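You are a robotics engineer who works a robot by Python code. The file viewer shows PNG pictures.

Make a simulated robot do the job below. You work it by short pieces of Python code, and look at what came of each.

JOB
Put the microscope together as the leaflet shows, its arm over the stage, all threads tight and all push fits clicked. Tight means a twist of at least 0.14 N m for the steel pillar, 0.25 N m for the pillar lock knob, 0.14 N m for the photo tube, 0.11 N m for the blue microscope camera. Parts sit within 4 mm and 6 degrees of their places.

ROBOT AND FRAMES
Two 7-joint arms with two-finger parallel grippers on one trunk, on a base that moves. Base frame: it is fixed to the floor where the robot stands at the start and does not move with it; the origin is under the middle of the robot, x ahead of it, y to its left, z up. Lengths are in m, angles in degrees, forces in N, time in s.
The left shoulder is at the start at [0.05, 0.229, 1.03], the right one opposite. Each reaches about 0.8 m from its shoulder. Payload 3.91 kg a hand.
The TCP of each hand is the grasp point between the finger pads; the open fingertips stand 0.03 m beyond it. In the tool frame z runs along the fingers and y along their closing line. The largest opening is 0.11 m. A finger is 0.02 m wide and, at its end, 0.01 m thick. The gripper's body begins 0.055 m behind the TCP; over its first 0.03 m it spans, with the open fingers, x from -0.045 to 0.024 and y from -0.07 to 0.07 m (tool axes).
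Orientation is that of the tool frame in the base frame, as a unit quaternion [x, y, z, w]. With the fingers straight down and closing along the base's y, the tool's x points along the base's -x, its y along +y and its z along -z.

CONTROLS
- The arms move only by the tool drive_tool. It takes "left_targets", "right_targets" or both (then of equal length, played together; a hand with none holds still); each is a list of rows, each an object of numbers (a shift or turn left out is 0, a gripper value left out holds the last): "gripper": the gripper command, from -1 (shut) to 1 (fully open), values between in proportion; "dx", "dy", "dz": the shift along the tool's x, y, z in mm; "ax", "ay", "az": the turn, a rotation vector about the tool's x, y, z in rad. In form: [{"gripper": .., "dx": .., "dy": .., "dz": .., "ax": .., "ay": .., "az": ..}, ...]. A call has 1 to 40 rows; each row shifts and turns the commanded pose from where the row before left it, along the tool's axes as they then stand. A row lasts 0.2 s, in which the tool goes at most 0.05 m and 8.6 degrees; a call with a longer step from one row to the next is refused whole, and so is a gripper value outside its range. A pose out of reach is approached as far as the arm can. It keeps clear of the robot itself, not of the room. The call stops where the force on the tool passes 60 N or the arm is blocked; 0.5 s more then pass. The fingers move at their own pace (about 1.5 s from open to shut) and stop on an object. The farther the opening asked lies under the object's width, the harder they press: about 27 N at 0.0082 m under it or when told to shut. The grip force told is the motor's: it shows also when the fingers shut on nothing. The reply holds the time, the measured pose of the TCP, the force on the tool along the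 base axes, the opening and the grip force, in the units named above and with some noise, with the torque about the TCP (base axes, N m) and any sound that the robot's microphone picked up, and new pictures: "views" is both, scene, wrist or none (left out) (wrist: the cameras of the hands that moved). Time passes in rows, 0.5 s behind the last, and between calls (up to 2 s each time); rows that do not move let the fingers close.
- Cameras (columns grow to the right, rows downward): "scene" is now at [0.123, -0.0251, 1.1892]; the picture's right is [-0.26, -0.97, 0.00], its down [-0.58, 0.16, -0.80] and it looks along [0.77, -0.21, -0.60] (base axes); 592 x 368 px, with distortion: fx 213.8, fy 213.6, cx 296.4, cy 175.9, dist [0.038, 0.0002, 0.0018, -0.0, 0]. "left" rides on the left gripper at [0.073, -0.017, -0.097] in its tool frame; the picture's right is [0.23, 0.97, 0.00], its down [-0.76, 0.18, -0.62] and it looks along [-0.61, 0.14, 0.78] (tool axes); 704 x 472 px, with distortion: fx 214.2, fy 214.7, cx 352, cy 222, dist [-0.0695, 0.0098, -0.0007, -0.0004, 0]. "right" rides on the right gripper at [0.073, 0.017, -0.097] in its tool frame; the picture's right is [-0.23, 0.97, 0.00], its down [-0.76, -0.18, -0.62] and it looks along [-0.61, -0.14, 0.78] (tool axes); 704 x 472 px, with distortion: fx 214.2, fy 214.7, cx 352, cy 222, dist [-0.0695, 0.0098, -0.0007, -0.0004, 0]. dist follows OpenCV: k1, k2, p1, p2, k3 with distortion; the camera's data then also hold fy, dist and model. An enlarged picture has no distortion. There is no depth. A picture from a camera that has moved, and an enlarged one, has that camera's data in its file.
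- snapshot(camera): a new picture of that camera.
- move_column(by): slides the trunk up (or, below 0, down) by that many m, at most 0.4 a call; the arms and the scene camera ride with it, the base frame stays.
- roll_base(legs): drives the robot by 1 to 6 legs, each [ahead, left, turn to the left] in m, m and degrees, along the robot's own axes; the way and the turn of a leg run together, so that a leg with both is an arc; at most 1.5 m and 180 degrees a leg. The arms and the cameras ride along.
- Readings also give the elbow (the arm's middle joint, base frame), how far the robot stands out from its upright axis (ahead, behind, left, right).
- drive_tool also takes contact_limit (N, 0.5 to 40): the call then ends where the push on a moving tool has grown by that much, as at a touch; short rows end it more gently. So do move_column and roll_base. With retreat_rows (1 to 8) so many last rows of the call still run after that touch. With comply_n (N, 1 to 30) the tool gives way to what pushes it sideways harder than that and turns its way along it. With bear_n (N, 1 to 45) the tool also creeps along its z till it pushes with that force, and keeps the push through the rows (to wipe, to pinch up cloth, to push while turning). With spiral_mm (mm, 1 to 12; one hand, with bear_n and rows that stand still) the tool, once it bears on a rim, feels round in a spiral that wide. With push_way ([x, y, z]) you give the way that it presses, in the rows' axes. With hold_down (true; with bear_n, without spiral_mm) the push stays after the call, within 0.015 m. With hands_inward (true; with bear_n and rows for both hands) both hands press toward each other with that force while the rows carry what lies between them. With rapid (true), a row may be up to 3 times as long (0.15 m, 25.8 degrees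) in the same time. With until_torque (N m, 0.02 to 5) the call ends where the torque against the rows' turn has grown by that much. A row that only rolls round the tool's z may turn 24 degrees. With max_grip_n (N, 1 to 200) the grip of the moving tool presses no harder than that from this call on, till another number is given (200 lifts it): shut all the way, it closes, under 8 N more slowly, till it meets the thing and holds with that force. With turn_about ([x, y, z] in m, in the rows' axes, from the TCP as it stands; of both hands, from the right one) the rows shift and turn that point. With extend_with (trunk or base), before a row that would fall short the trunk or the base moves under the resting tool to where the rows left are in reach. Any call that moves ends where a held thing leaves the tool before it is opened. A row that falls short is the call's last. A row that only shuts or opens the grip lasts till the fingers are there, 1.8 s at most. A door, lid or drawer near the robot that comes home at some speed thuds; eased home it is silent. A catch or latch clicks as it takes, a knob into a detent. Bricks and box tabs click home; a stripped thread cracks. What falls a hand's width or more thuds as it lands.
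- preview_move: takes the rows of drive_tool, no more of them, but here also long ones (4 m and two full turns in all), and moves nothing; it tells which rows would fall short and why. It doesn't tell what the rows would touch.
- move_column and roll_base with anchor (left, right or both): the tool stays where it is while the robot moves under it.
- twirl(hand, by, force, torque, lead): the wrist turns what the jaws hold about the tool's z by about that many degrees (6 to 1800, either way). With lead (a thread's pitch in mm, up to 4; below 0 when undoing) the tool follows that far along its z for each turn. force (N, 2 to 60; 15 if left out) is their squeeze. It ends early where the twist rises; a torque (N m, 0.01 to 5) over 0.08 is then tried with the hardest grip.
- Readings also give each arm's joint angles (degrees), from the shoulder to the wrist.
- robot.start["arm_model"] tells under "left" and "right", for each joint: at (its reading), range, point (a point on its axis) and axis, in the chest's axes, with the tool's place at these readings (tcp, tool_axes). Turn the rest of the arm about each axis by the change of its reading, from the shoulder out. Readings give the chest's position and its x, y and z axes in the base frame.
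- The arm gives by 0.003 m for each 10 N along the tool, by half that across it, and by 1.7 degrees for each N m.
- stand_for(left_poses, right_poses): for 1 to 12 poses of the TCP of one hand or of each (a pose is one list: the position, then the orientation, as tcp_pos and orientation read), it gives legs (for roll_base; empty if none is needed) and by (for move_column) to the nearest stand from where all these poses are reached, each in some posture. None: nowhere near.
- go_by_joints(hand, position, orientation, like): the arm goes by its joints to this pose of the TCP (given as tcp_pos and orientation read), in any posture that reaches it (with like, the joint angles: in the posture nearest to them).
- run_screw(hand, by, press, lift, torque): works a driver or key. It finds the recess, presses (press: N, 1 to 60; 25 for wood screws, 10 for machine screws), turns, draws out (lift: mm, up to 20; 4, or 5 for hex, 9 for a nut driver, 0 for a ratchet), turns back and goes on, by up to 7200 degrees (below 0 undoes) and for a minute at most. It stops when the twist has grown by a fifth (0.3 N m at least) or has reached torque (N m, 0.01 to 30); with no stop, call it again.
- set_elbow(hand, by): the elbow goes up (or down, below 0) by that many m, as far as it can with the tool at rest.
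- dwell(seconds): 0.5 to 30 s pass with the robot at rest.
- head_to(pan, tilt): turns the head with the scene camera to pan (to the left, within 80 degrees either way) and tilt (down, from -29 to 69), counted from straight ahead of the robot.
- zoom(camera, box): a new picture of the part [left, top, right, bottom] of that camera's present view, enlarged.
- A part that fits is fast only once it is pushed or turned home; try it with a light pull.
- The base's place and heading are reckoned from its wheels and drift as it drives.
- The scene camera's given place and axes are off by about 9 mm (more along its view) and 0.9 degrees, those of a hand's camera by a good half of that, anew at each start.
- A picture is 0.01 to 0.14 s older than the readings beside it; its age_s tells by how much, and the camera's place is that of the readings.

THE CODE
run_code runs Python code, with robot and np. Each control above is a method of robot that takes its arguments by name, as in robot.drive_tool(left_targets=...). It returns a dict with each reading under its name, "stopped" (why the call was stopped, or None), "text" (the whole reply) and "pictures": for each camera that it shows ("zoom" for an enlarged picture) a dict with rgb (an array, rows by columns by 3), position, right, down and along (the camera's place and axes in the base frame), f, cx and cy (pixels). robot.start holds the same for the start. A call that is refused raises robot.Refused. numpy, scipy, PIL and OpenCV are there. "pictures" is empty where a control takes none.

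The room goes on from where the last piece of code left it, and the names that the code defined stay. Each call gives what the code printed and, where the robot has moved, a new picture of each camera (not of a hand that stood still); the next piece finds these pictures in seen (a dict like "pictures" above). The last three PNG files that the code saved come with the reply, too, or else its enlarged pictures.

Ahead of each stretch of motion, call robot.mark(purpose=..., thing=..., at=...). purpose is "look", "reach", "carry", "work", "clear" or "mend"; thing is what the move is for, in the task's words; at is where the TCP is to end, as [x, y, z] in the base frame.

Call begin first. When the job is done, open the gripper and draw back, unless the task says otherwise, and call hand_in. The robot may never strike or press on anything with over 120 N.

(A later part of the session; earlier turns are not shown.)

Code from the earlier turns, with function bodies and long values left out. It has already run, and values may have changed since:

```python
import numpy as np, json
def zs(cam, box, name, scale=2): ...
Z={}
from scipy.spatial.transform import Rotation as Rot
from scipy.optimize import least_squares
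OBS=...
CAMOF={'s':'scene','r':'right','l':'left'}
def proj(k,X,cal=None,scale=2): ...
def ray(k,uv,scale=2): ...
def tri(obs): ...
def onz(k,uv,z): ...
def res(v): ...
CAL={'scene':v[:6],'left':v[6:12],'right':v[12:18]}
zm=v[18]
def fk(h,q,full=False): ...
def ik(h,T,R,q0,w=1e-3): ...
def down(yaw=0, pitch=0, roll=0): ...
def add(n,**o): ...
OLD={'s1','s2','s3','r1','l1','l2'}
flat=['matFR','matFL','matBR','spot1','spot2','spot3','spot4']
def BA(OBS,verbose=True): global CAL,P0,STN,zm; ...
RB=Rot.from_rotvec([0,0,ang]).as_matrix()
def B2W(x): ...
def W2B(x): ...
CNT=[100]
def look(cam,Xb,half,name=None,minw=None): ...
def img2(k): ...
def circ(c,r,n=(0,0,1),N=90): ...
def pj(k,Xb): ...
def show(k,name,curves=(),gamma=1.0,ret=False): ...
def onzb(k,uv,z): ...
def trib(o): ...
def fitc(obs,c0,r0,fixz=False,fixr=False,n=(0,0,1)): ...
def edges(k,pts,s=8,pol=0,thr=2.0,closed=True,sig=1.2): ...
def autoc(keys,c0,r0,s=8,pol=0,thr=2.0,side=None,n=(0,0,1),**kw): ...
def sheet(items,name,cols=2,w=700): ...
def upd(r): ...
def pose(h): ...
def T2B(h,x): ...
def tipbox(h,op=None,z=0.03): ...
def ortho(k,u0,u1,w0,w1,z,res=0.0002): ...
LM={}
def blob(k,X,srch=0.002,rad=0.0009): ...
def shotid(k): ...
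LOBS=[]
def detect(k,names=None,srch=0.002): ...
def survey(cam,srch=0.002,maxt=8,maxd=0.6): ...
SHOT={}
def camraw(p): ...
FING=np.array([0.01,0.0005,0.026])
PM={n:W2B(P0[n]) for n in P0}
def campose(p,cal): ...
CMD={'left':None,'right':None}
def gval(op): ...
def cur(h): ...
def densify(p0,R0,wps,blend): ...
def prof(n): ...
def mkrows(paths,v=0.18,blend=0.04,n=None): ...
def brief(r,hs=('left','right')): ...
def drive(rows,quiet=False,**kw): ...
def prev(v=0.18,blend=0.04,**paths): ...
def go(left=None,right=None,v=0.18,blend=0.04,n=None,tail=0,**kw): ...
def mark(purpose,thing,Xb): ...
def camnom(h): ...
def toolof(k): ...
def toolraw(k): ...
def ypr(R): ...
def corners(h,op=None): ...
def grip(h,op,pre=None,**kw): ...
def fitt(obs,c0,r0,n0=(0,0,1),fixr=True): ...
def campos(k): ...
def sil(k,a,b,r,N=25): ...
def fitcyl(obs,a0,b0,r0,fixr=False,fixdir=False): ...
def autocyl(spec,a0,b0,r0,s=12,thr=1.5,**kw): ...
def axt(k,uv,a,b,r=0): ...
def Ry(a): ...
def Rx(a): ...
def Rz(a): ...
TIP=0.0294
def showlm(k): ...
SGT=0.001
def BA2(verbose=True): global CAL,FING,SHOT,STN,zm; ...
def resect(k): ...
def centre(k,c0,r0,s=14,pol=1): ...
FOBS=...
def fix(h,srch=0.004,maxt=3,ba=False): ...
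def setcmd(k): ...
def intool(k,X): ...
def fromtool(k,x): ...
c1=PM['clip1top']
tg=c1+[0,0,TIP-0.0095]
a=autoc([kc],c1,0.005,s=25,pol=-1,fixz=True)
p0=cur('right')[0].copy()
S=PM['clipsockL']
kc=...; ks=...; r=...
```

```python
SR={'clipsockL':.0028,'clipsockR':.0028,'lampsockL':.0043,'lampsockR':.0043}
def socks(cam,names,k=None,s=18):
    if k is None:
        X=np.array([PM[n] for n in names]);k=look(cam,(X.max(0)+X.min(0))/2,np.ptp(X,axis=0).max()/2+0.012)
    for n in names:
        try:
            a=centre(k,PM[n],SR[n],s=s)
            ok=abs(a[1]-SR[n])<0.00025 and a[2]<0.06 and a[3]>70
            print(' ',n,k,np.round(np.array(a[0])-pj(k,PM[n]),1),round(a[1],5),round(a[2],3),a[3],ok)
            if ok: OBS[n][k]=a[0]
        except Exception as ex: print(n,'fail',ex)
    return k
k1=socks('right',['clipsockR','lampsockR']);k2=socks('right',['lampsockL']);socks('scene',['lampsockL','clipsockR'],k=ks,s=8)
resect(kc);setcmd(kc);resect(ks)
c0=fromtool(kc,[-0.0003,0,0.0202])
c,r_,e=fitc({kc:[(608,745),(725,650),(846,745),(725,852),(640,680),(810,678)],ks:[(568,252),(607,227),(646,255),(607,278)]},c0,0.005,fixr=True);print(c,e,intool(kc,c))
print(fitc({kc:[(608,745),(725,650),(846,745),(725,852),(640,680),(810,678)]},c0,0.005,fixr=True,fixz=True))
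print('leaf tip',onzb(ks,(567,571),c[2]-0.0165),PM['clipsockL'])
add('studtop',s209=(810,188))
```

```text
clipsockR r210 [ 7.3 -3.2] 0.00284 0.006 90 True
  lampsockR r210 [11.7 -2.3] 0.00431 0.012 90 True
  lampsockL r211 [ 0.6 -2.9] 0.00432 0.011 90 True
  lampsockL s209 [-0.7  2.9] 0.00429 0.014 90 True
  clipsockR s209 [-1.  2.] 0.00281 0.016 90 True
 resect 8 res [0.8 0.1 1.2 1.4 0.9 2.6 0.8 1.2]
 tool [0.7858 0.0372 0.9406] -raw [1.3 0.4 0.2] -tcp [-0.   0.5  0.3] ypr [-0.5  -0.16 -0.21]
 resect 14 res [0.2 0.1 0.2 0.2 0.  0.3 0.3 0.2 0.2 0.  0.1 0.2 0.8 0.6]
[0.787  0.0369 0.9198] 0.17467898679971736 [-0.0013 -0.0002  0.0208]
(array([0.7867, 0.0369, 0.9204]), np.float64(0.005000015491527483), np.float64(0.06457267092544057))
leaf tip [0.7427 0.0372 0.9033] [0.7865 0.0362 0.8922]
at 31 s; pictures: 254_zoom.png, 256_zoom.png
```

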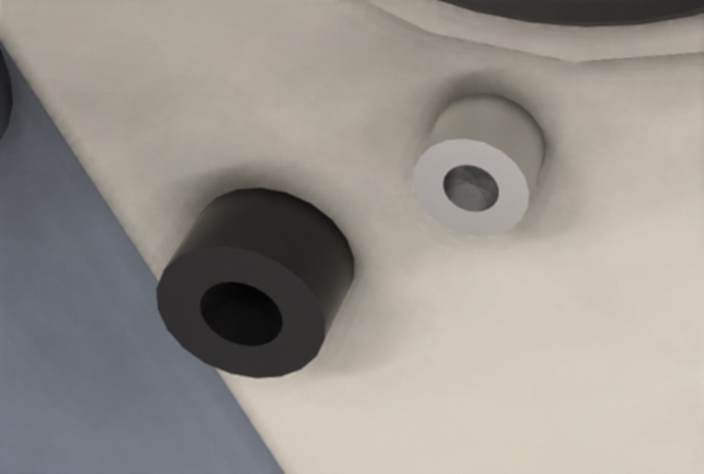

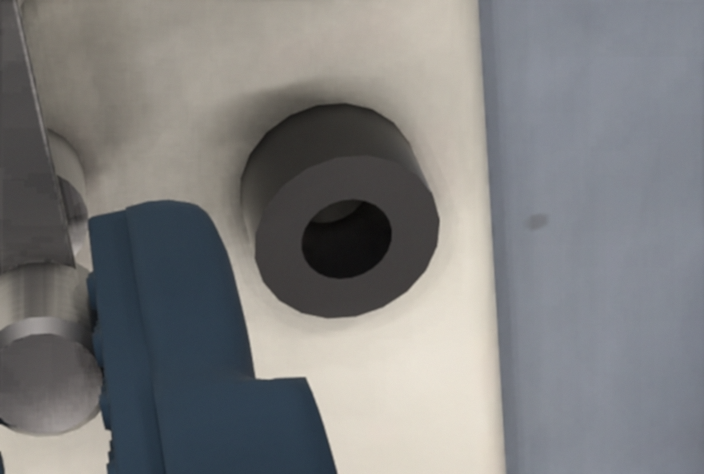

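```python
BA2();setcmd(kc)
c,r_,e=fitc({kc:[(608,745),(725,650),(846,745),(725,852),(640,680),(810,678)],ks:[(568,252),(607,227),(646,255),(607,278)]},c0,0.005,fixr=True);print(c,e,intool(kc,c),PM['clipsockL'],PM['studtop'])
S=PM['clipsockL'];p,R=cur('right');d=S-c;d[2]=0;ZS=S[2]+0.012-c[2]
print(d,ZS)
r=go(right=[(p+d+[0,0,-0.003],R),(p+d+[0,0,ZS-0.001],R)],n=7,blend=0.001,contact_limit=6)
k=fix('right',maxt=1);socks('right',['lampsockL']);resect(k);setcmd(k)
print('depth to go',(cur('right')[0][2]-(p[2]+ZS))*1000, cur('right')[0]-p-d)
ks=look('scene',S+[0,0,0.008],0.02,'b.png')
```

```text
scene [  7.8652   0.8989 -13.6995  12.6245   1.7949   0.289 ] +- [0.8 0.8 0.8 1.5 1.4 1. ]
left [ 4.4318  0.9426  3.4162 -1.5755 -3.38    5.292 ] +- [0.2 0.2 0.3 1.1 1.  0.8]
right [-5.9859 -2.0067 -3.5936  1.4222 -2.8477  5.0033] +- [0.2 0.2 0.4 1.3 1.  0.8]
zm 0.862 0.0005 finger [0.0096 0.0008 0.0276] cost 52.4 263 shot rms [0.5794 0.6746 0.4338 0.215  0.2861 0.3305]
outliers []
 tool [0.7856 0.0372 0.9404] -raw [1.2 0.4 0. ] -tcp [-0.2  0.6  0.1] ypr [-0.48 -0.11 -0.19]
[0.7869 0.0369 0.9196] 0.16980725962905852 [-0.0013 -0.0002  0.0207] [0.7864 0.0362 0.8919] [0.8386 0.0083 0.8976]
[-0.0005 -0.0007  0.    ] -0.015744497550806758
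t=32.2 stopped=stopped in row 6 (right hand): the force on the tool changed by as much as was asked; the commanded pose now lies on the row's line, as far along as the tool got
 right p=[0.7872 0.036  0.9319] ypr=[-0.49 -0.08 -0.24] F=[0.8 0.2 1.5] T=[-0.01 -0.01 -0.02] op=0.0106 g=27.3 q=[117, 10, -111, 80, -61, 81, -116]
 right joints allow a turn about the tool's z of: [310.0, -60.0] | stopped in row 6 (right hand): the force on the tool changed by as much as was asked; the commanded pose now lies on the row's line, as far along as the tool got
right ['r212'] ['m0', 'm3']
 resect 2 res [4.1 8.2]
 tool [0.7878 0.0355 0.9332] -raw [ 0.9 -1.2  0.3] -tcp [ 0.6 -0.5  1.3] ypr [-0.44 -0.04 -0.15]
  lampsockL r213 [-6.9 20.1] 0.00434 0.012 90 True
 resect 3 res [ 1.3 11.6  0.8]
 tool [0.7873 0.0359 0.9326] -raw [ 0.3 -0.7 -0.4] -tcp [ 0.1 -0.   0.7] ypr [-0.51 -0.03 -0.11]
depth to go 7.941969881080202 [ 0.0022 -0.0006 -0.0078]
at 32 s; pictures: scene, right, b.png
```

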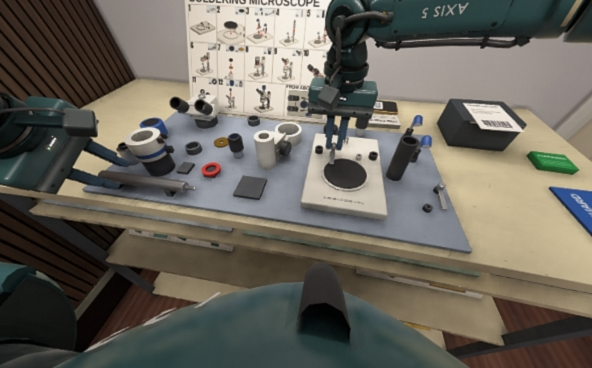

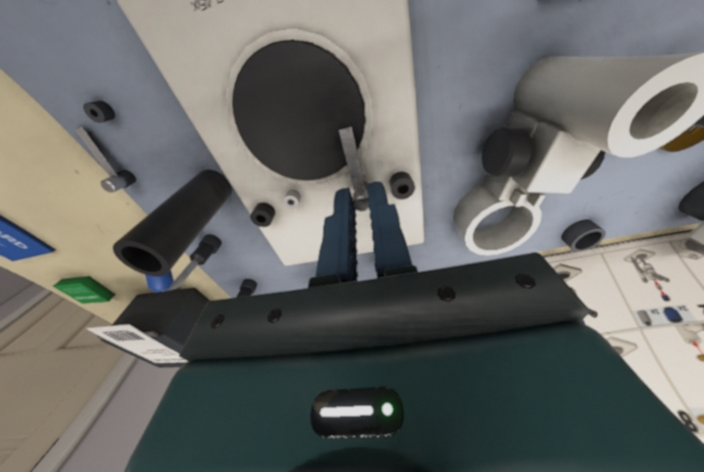

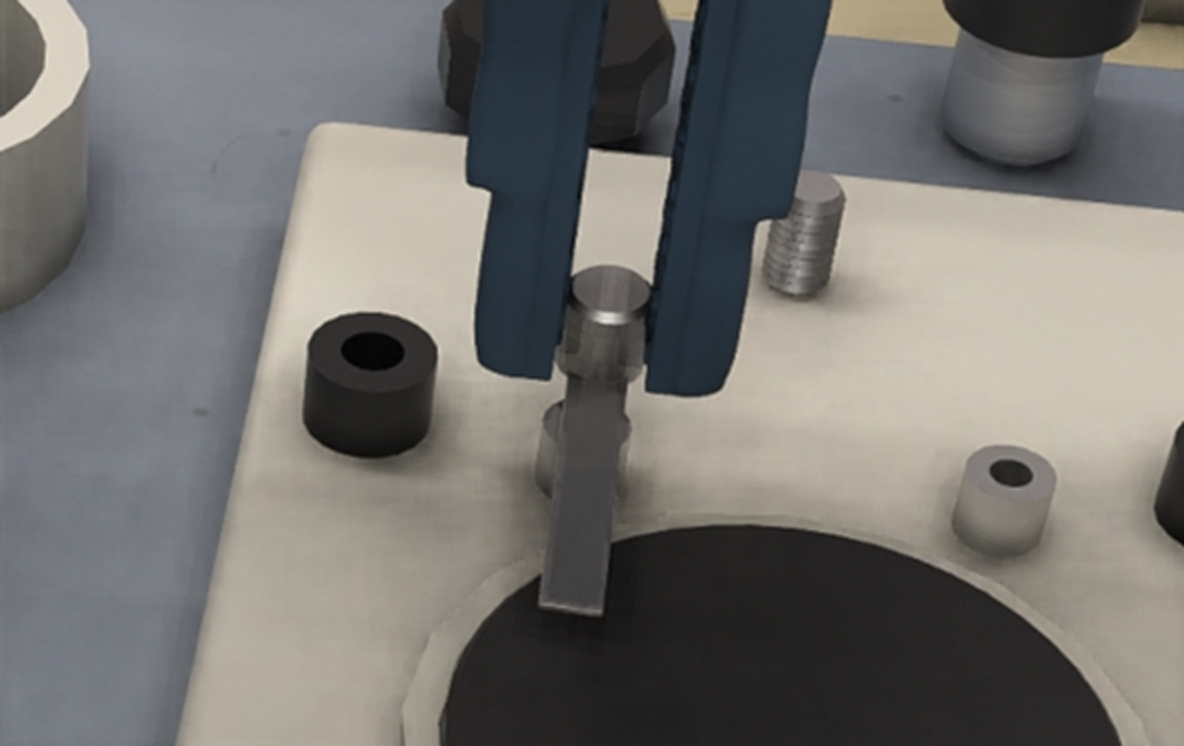

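```python
def resect(k,quiet=False):
    sid=shotid(k)
    for it in range(3):
        idx=[i for i,(n,kk,uv) in enumerate(LOBS) if shotid(kk)==sid]
        L=[(LM[LOBS[i][0]],LOBS[i][1],LOBS[i][2]) for i in idx]+[(PM[n],kk,uv) for n in OBS if n in PM for kk,uv in OBS[n].items() if shotid(kk)==sid]
        if not L: print(' NO LANDMARKS');return
        def f(v):
            SHOT[sid]=v
            return np.r_[np.concatenate([(pj(kk,X)-uv)/max(1.2,Z[kk]['f']/600) for X,kk,uv in L]),v/np.array([SGT]*3+[.001]*3)]
        s=least_squares(f,np.zeros(6),x_scale=1e-3,loss='soft_l1',f_scale=2);SHOT[sid]=s.x
        e=np.linalg.norm(s.fun[:-6].reshape(-1,2),axis=1)
        if idx and len(L)>2 and e[:len(idx)].max()>3.5:
            j=idx[int(np.argmax(e[:len(idx)]))];print(' drop',LOBS[j][0]);LOBS.pop(j)
        else: break
    if not quiet: print(' resect',len(L),'res',np.round(e,1))
socks('right',['clipsockR','lampsockR']);resect(k);setcmd(k)
CT=np.array([-0.0013,-0.0002,0.0207])
c=fromtool(k,CT);print(c,S)
kc=look('right',c,0.02);show(kc,'a.png',[circ(c,0.005)]);show(ks,'b.png',[circ(c,0.005)])
```

```text
clipsockR r215 [ 5.6 -0.4] 0.00284 0.008 90 True
  lampsockR r215 [ 8.1 -1.7] 0.00431 0.011 90 True
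 drop m3
 resect 4 res [0.3 0.4 0.5 0.1]
 tool [0.787  0.0359 0.9329] -raw [ 0.1 -0.8 -0. ] -tcp [-0.2 -0.1  1. ] ypr [-0.5  -0.06 -0.17]
[0.7883 0.0356 0.9122] [0.7864 0.0362 0.8919]
at 32 s; pictures: a.png, b.png
```

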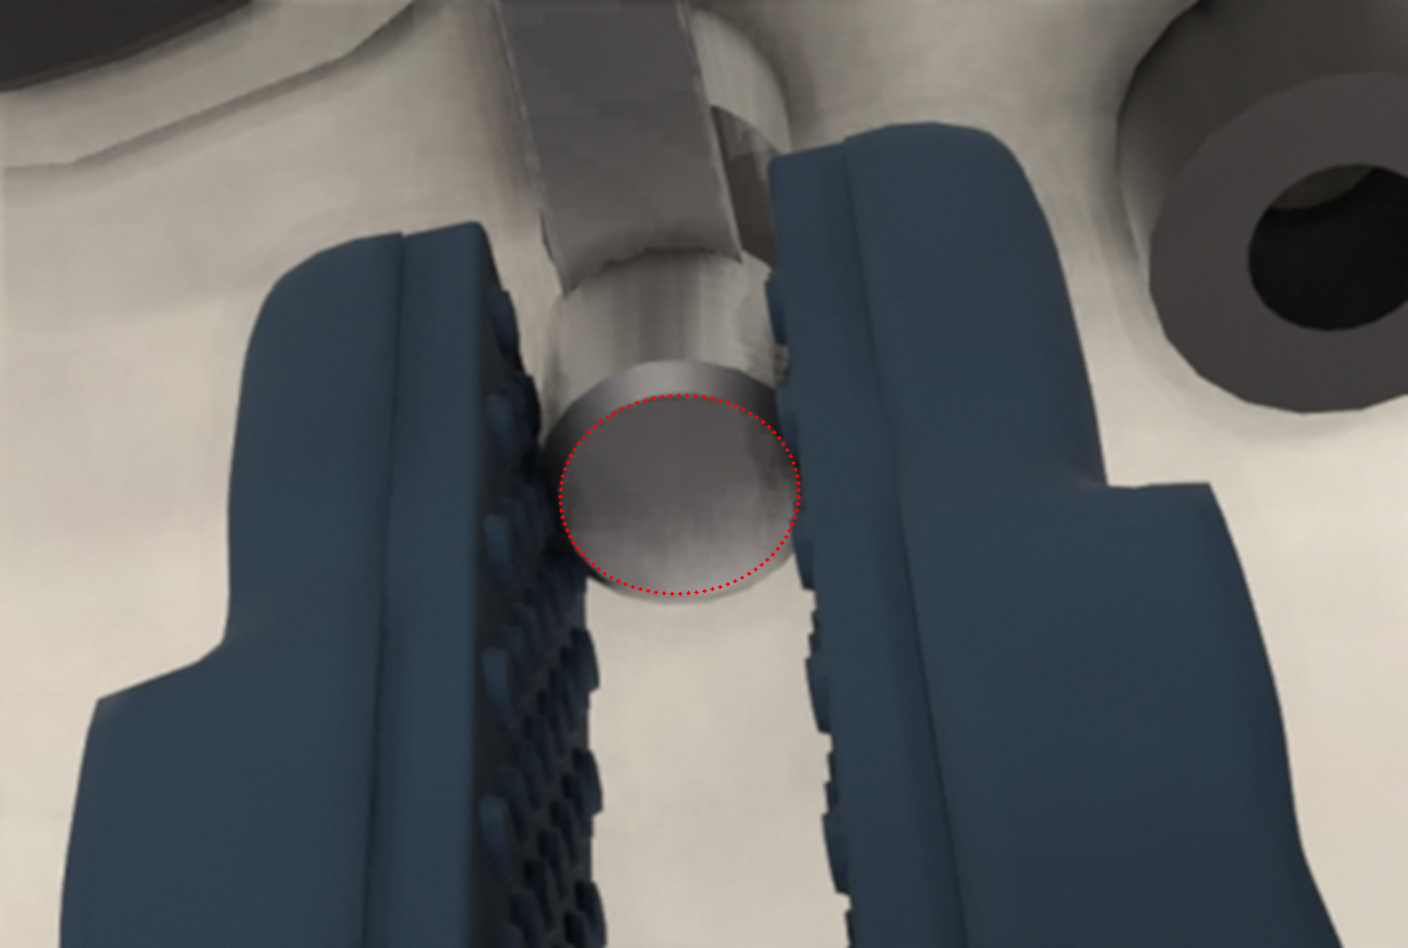

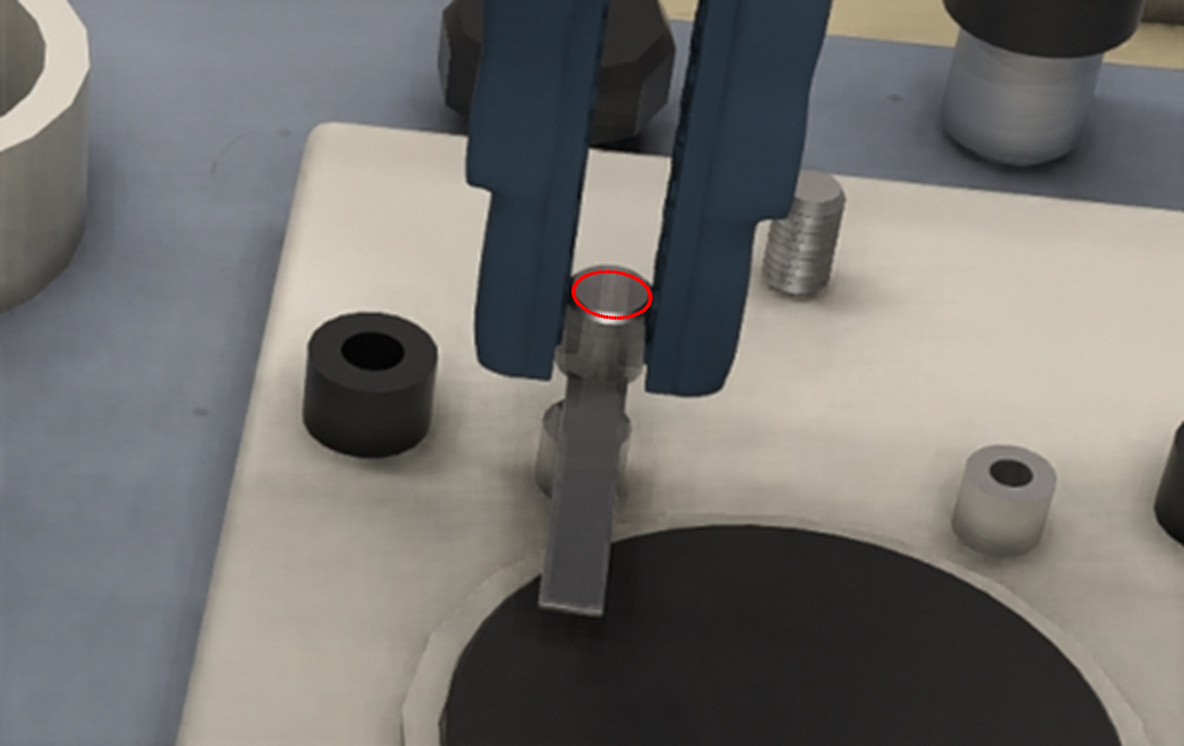

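```python
p,R=cur('right');d=S-c;d[2]=0.0005;d[1]-=0.0002
r=go(right=[(p+d,R)],n=1)
mark('work','stage clip',S+[0,0,0.033])
r=drive({'right':[dict(dz=0.0)]*6},bear_n=15,spiral_mm=2)
k=socks('right',['clipsockR','lampsockR'],s=30);socks('right',['lampsockL'],s=30);resect(k);setcmd(k)
c=fromtool(k,CT);print(c,S)
ks=look('scene',S+[0,0,0.008],0.02);show(ks,'b.png',[circ(c,0.005)])
```

```text
t=32.7 stopped=None
 right p=[0.7859 0.0373 0.9322] ypr=[-0.49 -0.08 -0.24] F=[0.2 0.8 0.3] T=[-0.02 -0.03 -0.02] op=0.0106 g=27.2 q=[117, 10, -111, 81, -61, 80, -116]
 right joints allow a turn about the tool's z of: [310.0, -60.0]
  err right [ 0.8  1.  -1.2] [-0.07  0.03  0.02] rows 1
t=35.0 stopped=stopped in row 6 (right hand): it sank and bears again, or is held from two sides; the commanded pose is now the measured one
 right p=[0.7864 0.0354 0.9225] ypr=[-0.6   0.34  0.05] F=[-1.8 -0.6  2.2] T=[0.01 0.03 0.07] op=0.0106 g=27.4 q=[116, 11, -111, 82, -62, 79, -115]
 left_mean force: [0.05, 0.18, -0.07] | right_mean force: [0.69, -0.65, 5.82] | right joints allow a turn about the tool's z of: [310.0, -60.0] | the right tool went since the first touch: [0.0005, -0.0003, -0.001] | heard: snap | stopped in row 6 (right hand): it sank and bears again, or is held from two sides; the commanded pose is now the measured one
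  clipsockR r217 [-6.8  5.8] 0.00284 0.006 90 True
  lampsockR r217 [-2.5  4.3] 0.00432 0.011 90 True
  lampsockL r218 [-17.5   7. ] 0.00432 0.013 90 True
 resect 3 res [0.3 0.2 0.2]
 tool [0.7856 0.0362 0.9234] -raw [-0.5  0.7  0.5] -tcp [-0.8  0.9  0.9] ypr [-0.56  0.26  0.08]
[0.787  0.036  0.9027] [0.7864 0.0362 0.8919]
at 35 s; pictures: scene, right, b.png
```

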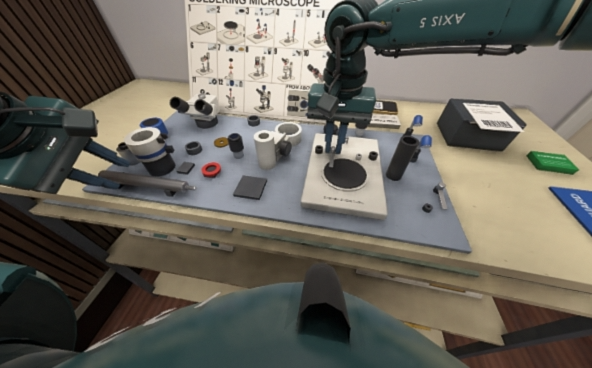

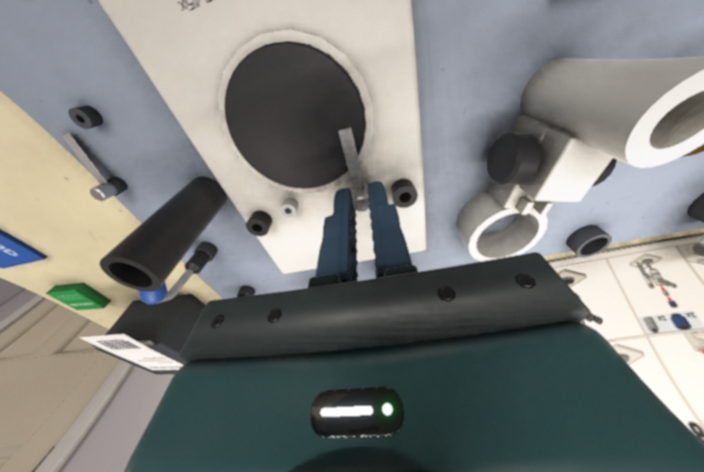

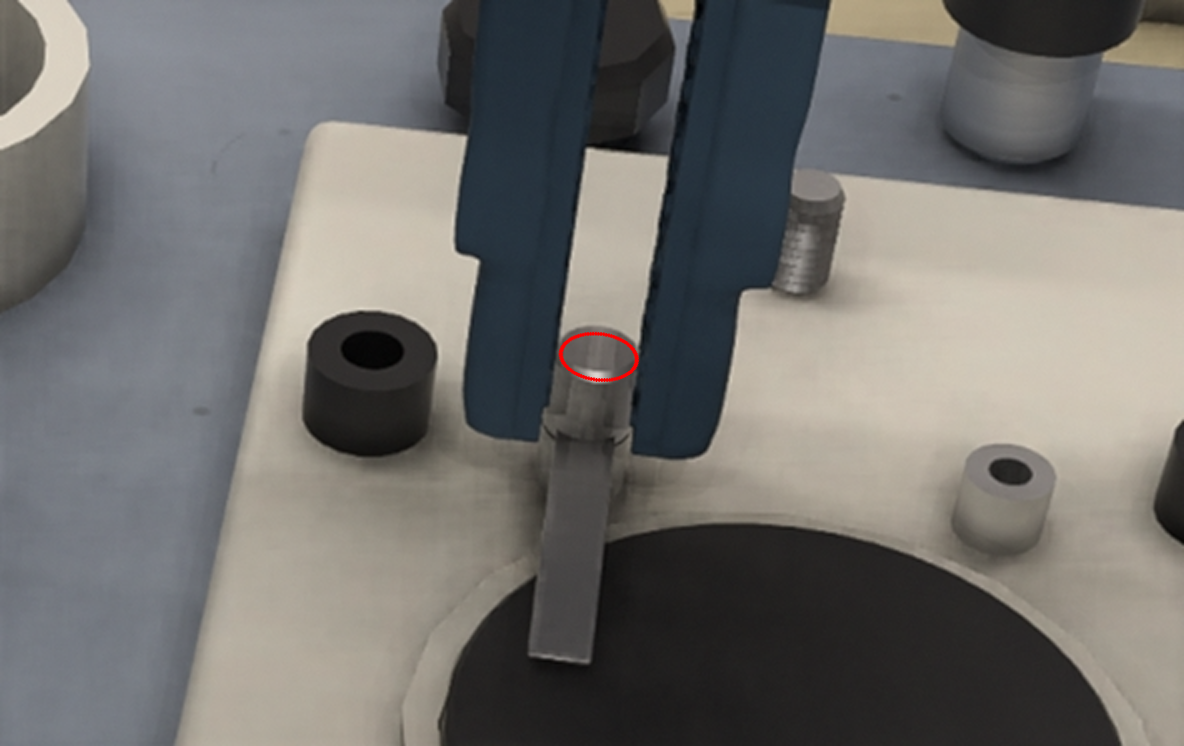

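```python
def pull(h,lim=2.5,step=0.35,n=6):
    z0=pose(h)[0].copy()
    r=drive({h:[dict(dz=-step)]*n},contact_limit=lim)
    print('  moved mm',np.round((pose(h)[0]-z0)*1000,1));return r
r=pull('right')
ks=look('scene',S+[0,0,0.008],0.02);show(ks,'b.png',[circ(c,0.005)])
```

```text
t=36.2 stopped=stopped in row 4 (right hand): the force on the tool changed by as much as was asked; the commanded pose now lies on the row's line, as far along as the tool got
 right p=[0.7863 0.0353 0.9225] ypr=[-0.6   0.33  0.16] F=[-1.1  0.1  0.8] T=[0.02 0.01 0.01] op=0.0106 g=27.0 q=[116, 11, -111, 82, -62, 79, -115]
 right joints allow a turn about the tool's z of: [310.0, -60.0] | stopped in row 4 (right hand): the force on the tool changed by as much as was asked; the commanded pose now lies on the row's line, as far along as the tool got
  moved mm [-0.1 -0.   0. ]
at 36 s; pictures: scene, b.png
```

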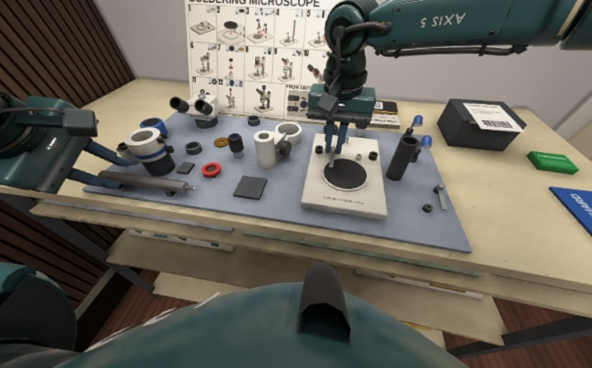

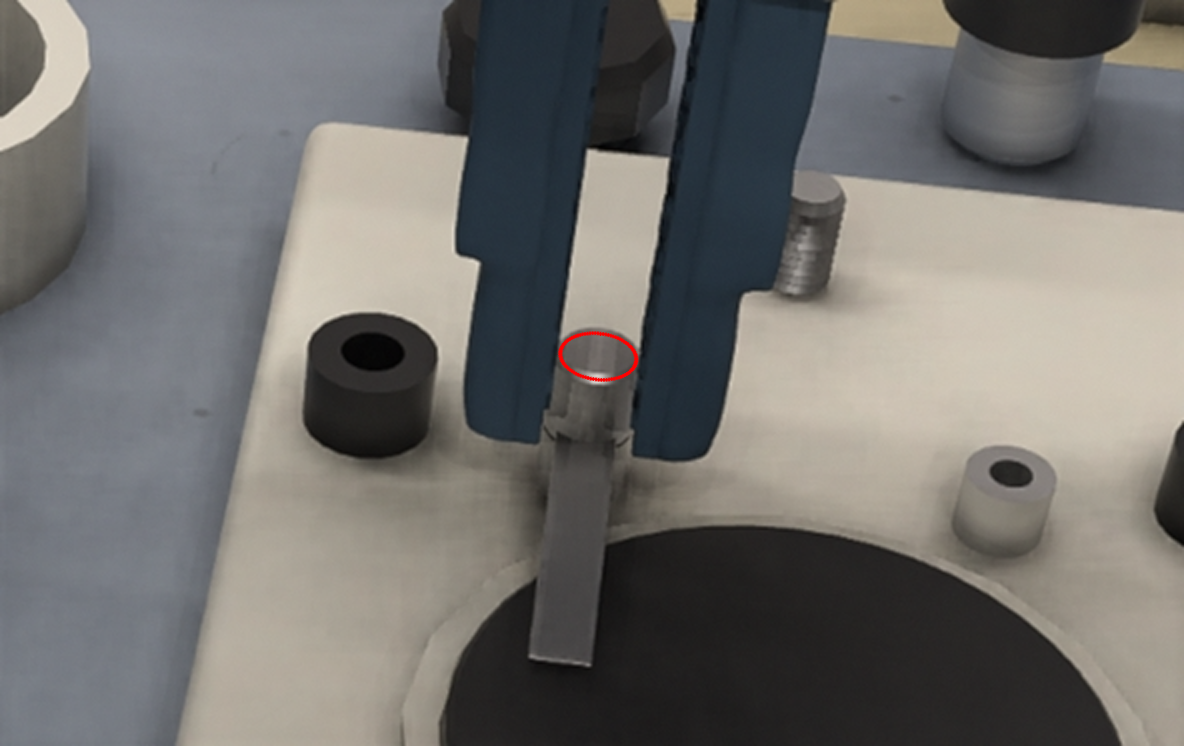

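```python
mark('clear','stage clip',S+[0,0,0.07])
r=drive({'right':[dict(gripper=gval(0.019))]},quiet=True)
c2=PM['clip2top'];tg=c2+[0,0,TIP-0.009]
p,R=cur('right')
mark('reach','stage clip',tg)
r=go(right=[([p[0],p[1],0.975],down(-0.3),None),([0.735,-0.08,1.01],None,0.023),([c2[0],c2[1],0.99],None),(tg+[0,0,0.012],None)],v=0.18,blend=0.04)
k=fix('right',maxt=2)
kc=look('right',c2,0.02)
a=autoc([kc],c2,0.005,s=30,pol=-1,fixz=True);print(a[:3],intool(kc,a[0]))
show(kc,'a.png',[corners('right'),circ(a[0],0.005)],gamma=.8)
ks=look('scene',[0.77,0.02,0.89],0.05,'b.png')
```

```text
t=39.8 stopped=None
 right p=[ 0.7363 -0.1728  0.9154] ypr=[-0.71 -0.    0.  ] F=[-0.9 -0.9 -0.3] T=[-0.02 -0.01  0.01] op=0.0224 g=0.1 q=[122, 49, -116, 110, -71, 82, -124]
 right joints allow a turn about the tool's z of: [300.0, -50.0]
  err right [-0.6 -1.2 -0.9] [ 0.    0.   -0.41] rows 13
right ['r221', 'r222'] ['m28']
 resect 1 res [0.1]
 tool [ 0.7353 -0.1707  0.9149] -raw [1.4 0.  0.2] -tcp [-0.9  2.1 -0.5] ypr [-0.52 -0.16 -0.04]
(array([ 0.7368, -0.1716,  0.8839]), np.float64(0.005098164678542989), np.float64(0.1513710847544611)) [-0.0015 -0.0008  0.0309]
at 40 s; pictures: scene, right, a.png, b.png
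```

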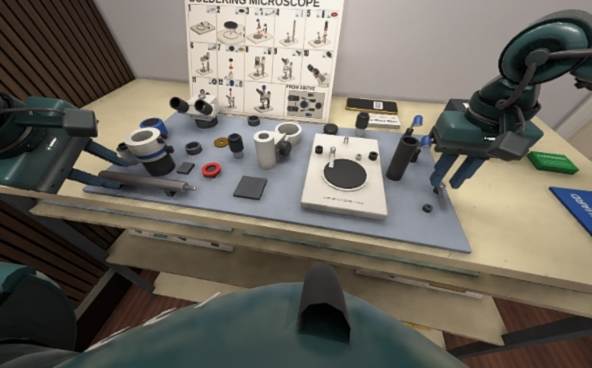

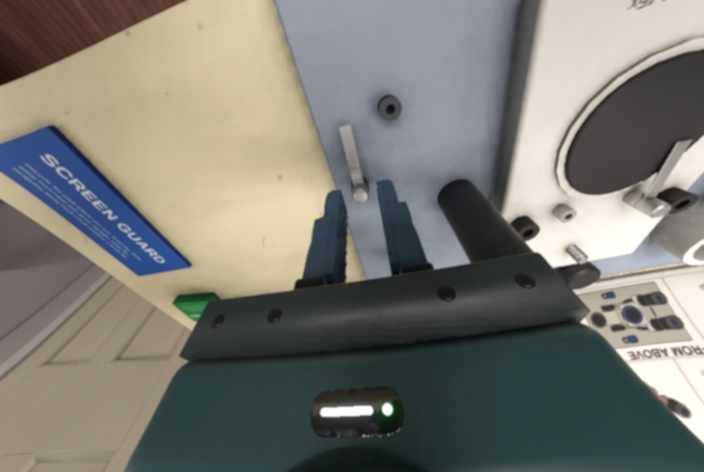

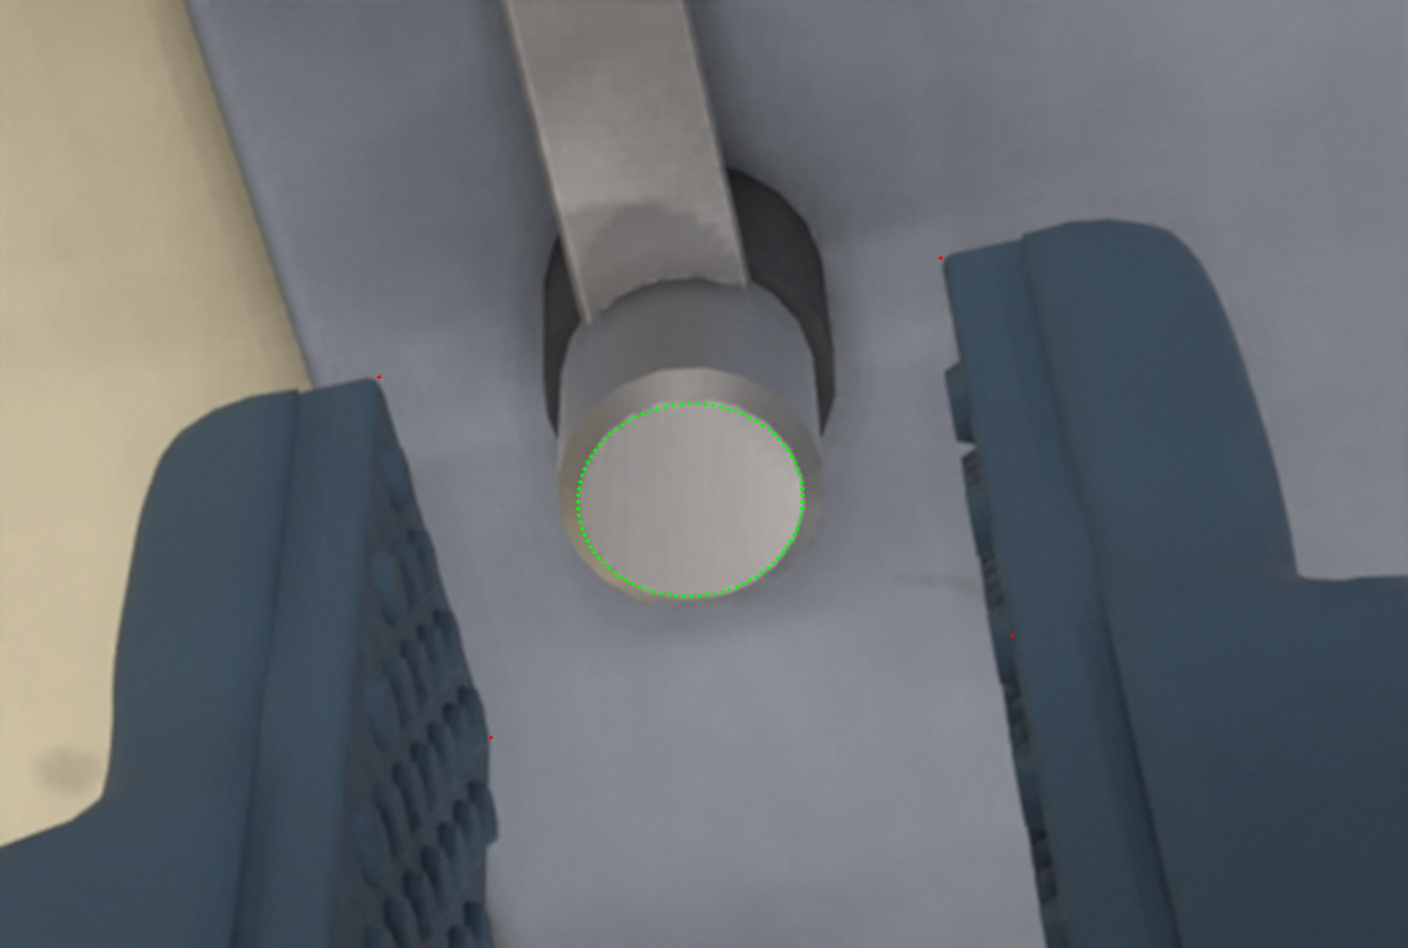

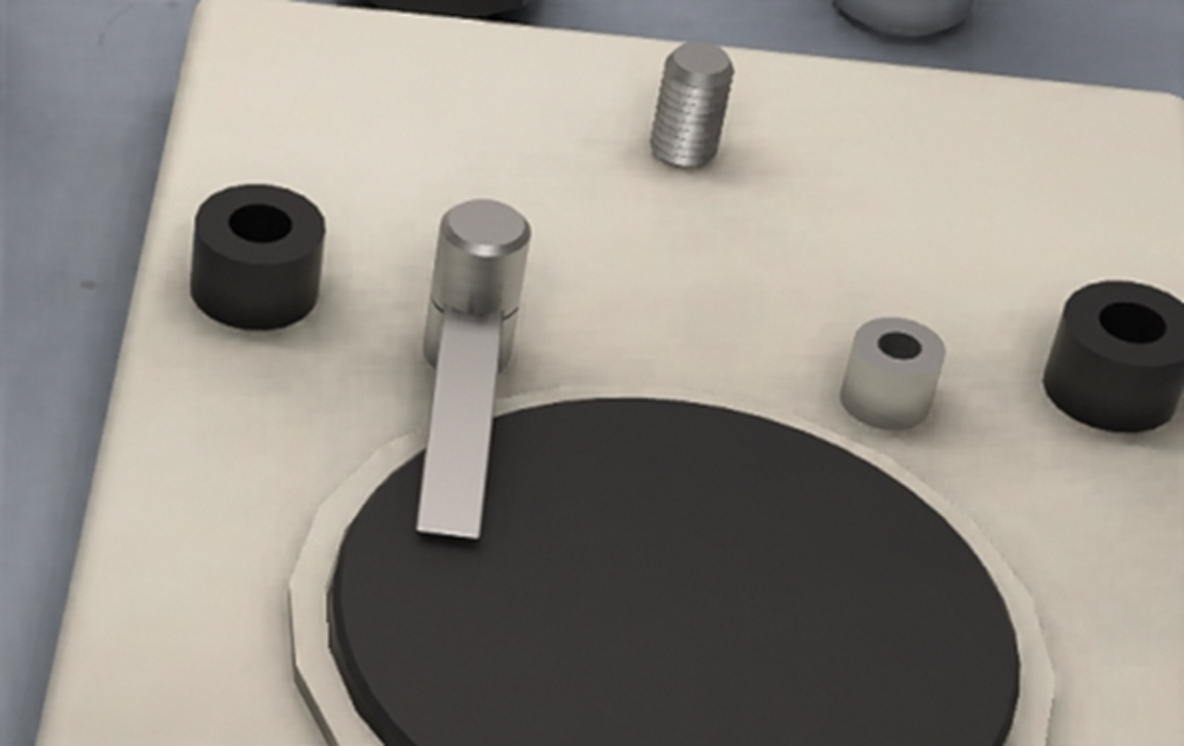

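```python
tg=a[0]+[0,0,TIP-0.009]
r=go(right=[(tg,down(-0.4))],n=3)
r=grip('right',0.0)
kc=look('right',a[0],0.02);k=fix('right',maxt=1)
b=autoc([kc],a[0],0.005,s=25,pol=0,fixz=True,fixr=True);CT=intool(kc,b[0]);print(b[:3],CT)
p0=cur('right')[0].copy();S=PM['clipsockR']
mark('carry','stage clip',S+[0,0,0.033])
zh=S[2]+0.020+CT[2]+0.003
r=go(right=[(p0+[0,0,0.014],None)],v=0.05)
r=go(right=[([p0[0],p0[1],0.945],None),([0.715,-0.13,0.962],None),([0.72,-0.04,0.962],None),([S[0]+CT[0],S[1]-CT[1],0.958],down(-0.3)),([S[0]+CT[0],S[1]-CT[1],zh],None)],v=0.15,blend=0.025)
k=fix('right',maxt=2);socks('right',['lampsockR'],s=20);socks('right',['lampsockL'],s=20);resect(k);setcmd(k)
c=fromtool(k,CT);print(c,S)
kc=look('right',c,0.02);ks=look('scene',S+[0,0,0.008],0.02);show(kc,'a.png',[circ(c,0.005)]);show(ks,'b.png',[circ(c,0.005)])
```

```text
t=40.6 stopped=None
 right p=[ 0.7391 -0.1722  0.9049] ypr=[-0.49  0.02 -0.11] F=[-0.   0.1  0.2] T=[0.04 0.01 0.02] op=0.0224 g=0.0 q=[120, 49, -116, 110, -72, 82, -124]
 right joints allow a turn about the tool's z of: [300.0, -50.0]
  err right [ 2.4 -0.6  0.6] [-0.11 -0.01 -0.09] rows 3
t=41.3 stopped=None
 right p=[ 0.7388 -0.1719  0.907 ] ypr=[-0.24  0.34  0.04] F=[-0.3 -1.4 -0.3] T=[ 0.01 -0.02  0.  ] op=0.0105 g=26.6 q=[121, 49, -116, 110, -72, 81, -124]
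 left_mean force: [-0.02, 0.08, 0.22] | right_mean force: [0.08, 0.15, -0.12] | right joints allow a turn about the tool's z of: [300.0, -50.0]
right ['r226'] ['m15']
 resect 1 res [0.1]
 tool [ 0.7373 -0.1723  0.9064] -raw [ 0.4 -0.1  0.4] -tcp [-1.5 -0.4 -0.6] ypr [-0.22  0.17  0.06]
(array([ 0.7372, -0.1726,  0.8839]), np.float64(0.005000382837707042), np.float64(0.14284586290478846)) [ 0.0002 -0.0003  0.0225]
t=42.1 stopped=None
 right p=[ 0.737  -0.1726  0.92  ] ypr=[-0.24  0.23  0.03] F=[-0.1 -0.4 -0.4] T=[0.01 0.   0.  ] op=0.0105 g=26.9 q=[122, 49, -115, 109, -71, 83, -124]
 right joints allow a turn about the tool's z of: [300.0, -50.0]
  err right [-0.3 -0.3 -0.4] [-0.03 -0.06 -0.03] rows 2
t=44.9 stopped=None
 right p=[ 0.785  -0.0201  0.9369] ypr=[-0.13  0.01 -0.11] F=[-0.2  0.7  0.8] T=[-0.01 -0.    0.  ] op=0.0105 g=26.9 q=[118, 20, -111, 88, -63, 82, -118]
 right joints allow a turn about the tool's z of: [310.0, -50.0]
  err right [-1.7 -0.7 -0.2] [-0.11 -0.01  0.17] rows 12
right ['r227', 'r228'] ['m1', 'm15', 'm0', 'm3']
 resect 4 res [0.2 0.3 0.3 0.4]
 tool [ 0.7857 -0.0195  0.937 ] -raw [0.9 1.1 0. ] -tcp [0.8 0.7 0.1] ypr [-0.23 -0.11 -0.2 ]
  lampsockR r229 [0.3 1.9] 0.00434 0.013 90 True
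  lampsockL r230 [-4.5  4.4] 0.00433 0.011 90 True
 resect 6 res [0.1 0.5 0.4 0.6 0.5 0.9]
 tool [ 0.7856 -0.0193  0.9371] -raw [0.7 1.3 0.1] -tcp [0.6 0.8 0.2] ypr [-0.26 -0.1  -0.22]
[ 0.7853 -0.0198  0.9146] [ 0.7864 -0.0198  0.8917]
at 45 s; pictures: scene, right, a.png, b.png
```

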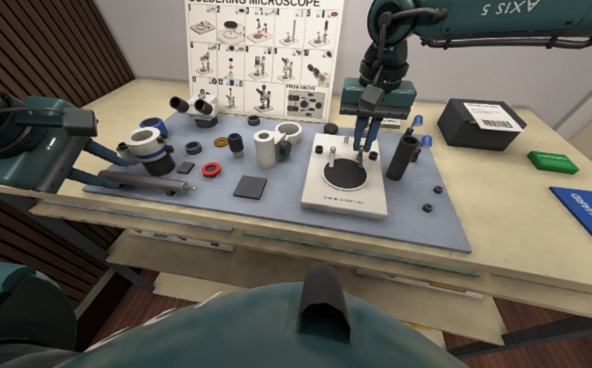

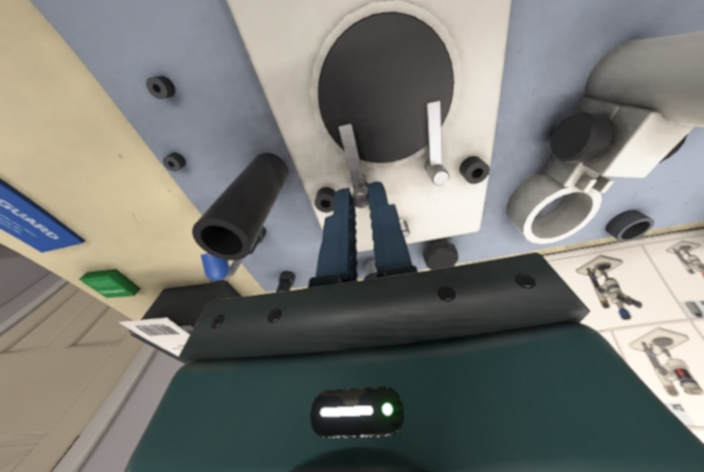

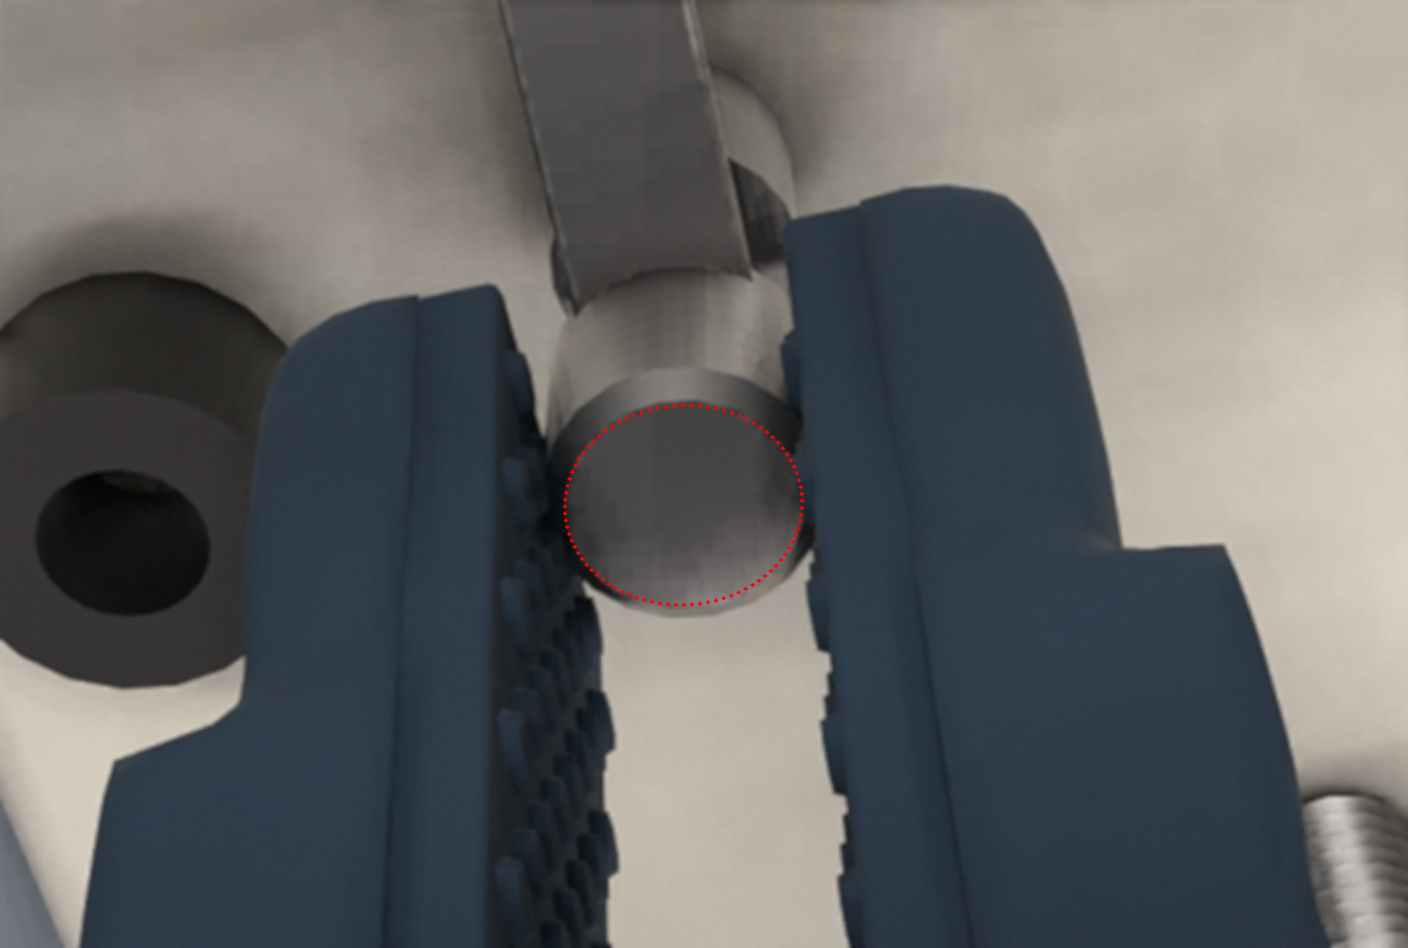

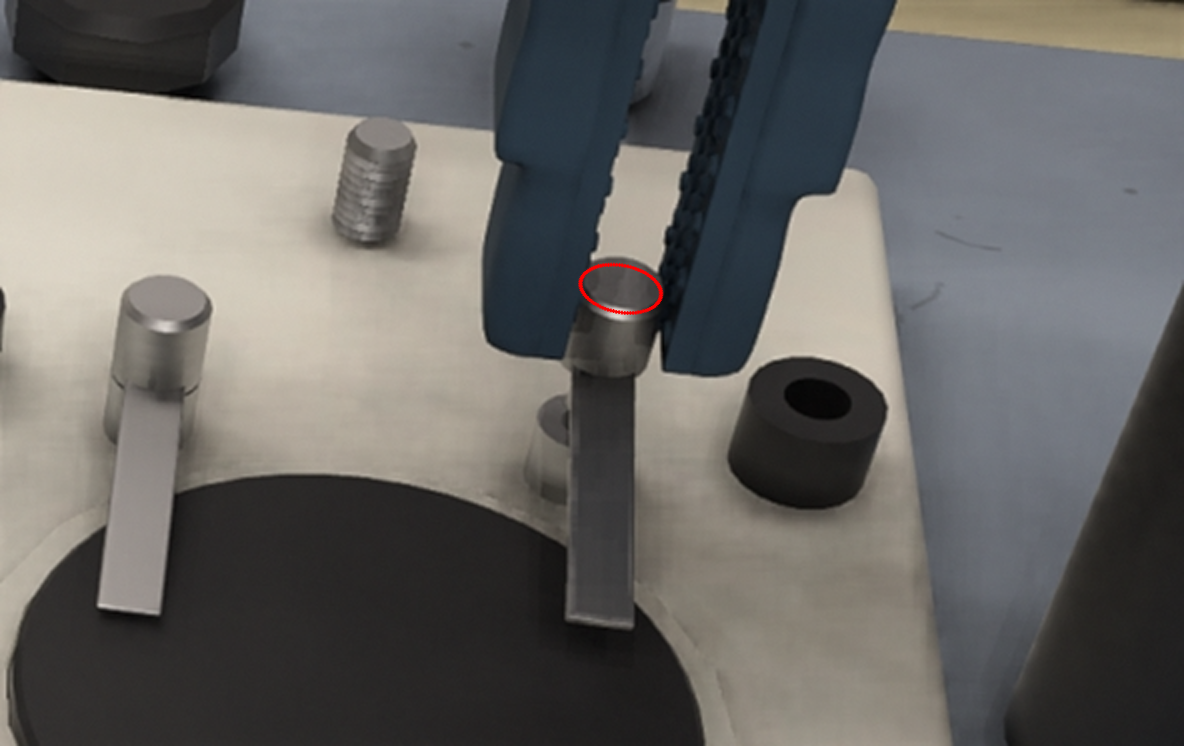

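```python
p,R=cur('right');d=S-c;d[0]-=0.0002;d[2]=-0.002
r=go(right=[(p+d,R)],n=1)
mark('work','stage clip',S+[0,0,0.034])
r=drive({'right':[dict(dz=0.0)]*6},bear_n=15,spiral_mm=2.5)
if 'snap' in r['text']: r=pull('right',lim=3)
k=socks('right',['lampsockR'],s=30);socks('right',['lampsockL'],s=30);resect(k);setcmd(k)
c=fromtool(k,CT);print(c,S)
ks=look('scene',S+[0,0,0.008],0.02);show(ks,'b.png',[circ(c,0.005)])
```

```text
t=45.5 stopped=None
 right p=[ 0.7875 -0.0189  0.9346] ypr=[-0.24  0.01 -0.11] F=[-0.8  0.3  0. ] T=[-0.02 -0.03 -0.01] op=0.0105 g=27.1 q=[118, 20, -111, 87, -64, 82, -118]
 right joints allow a turn about the tool's z of: [310.0, -50.0]
  err right [ 1.1  0.4 -0.5] [ 0.11 -0.11  0.01] rows 1
t=50.5 stopped=stopped in row 6 (right hand): it sank and bears again, or is held from two sides; the commanded pose is now the measured one
 right p=[ 0.7877 -0.0204  0.9234] ypr=[-0.25  0.54  0.3 ] F=[-1.8  0.2  1.3] T=[ 0.03  0.08 -0.01] op=0.0105 g=27.2 q=[116, 20, -111, 88, -65, 80, -118]
 left_mean force: [0.1, 0.07, -0.12] | right_mean force: [0.18, 0.51, 7.15] | right joints allow a turn about the tool's z of: [310.0, -50.0] | the right tool went since the first touch: [-0.0004, -0.0013, -0.0103] | heard: snap | stopped in row 6 (right hand): it sank and bears again, or is held from two sides; the commanded pose is now the measured one
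t=52.5 stopped=stopped in row 6 (right hand): the force on the tool changed by as much as was asked; the commanded pose now lies on the row's line, as far along as the tool got
 right p=[ 0.7871 -0.0204  0.9233] ypr=[-0.37  0.77  0.33] F=[ 0.8 -1.1  0.3] T=[-0.04  0.02 -0.01] op=0.0105 g=26.9 q=[116, 20, -111, 89, -65, 80, -118]
 right joints allow a turn about the tool's z of: [310.0, -50.0] | heard: pop | stopped in row 6 (right hand): the force on the tool changed by as much as was asked; the commanded pose now lies on the row's line, as far along as the tool got
  moved mm [-0.6  0.  -0.1]
  lampsockR r233 [11.3 -2.7] 0.00436 0.058 90 True
  lampsockL r234 [19.9 -4. ] 0.00435 0.01 90 True
 resect 2 res [0.1 0.1]
 tool [ 0.7867 -0.0201  0.9249] -raw [ 0.2 -0.7 -0.3] -tcp [-0.4  0.3  1.6] ypr [-0.29  0.83  0.34]
[ 0.7868 -0.0203  0.9024] [ 0.7864 -0.0198  0.8917]
at 52 s; pictures: scene, right, b.png
```

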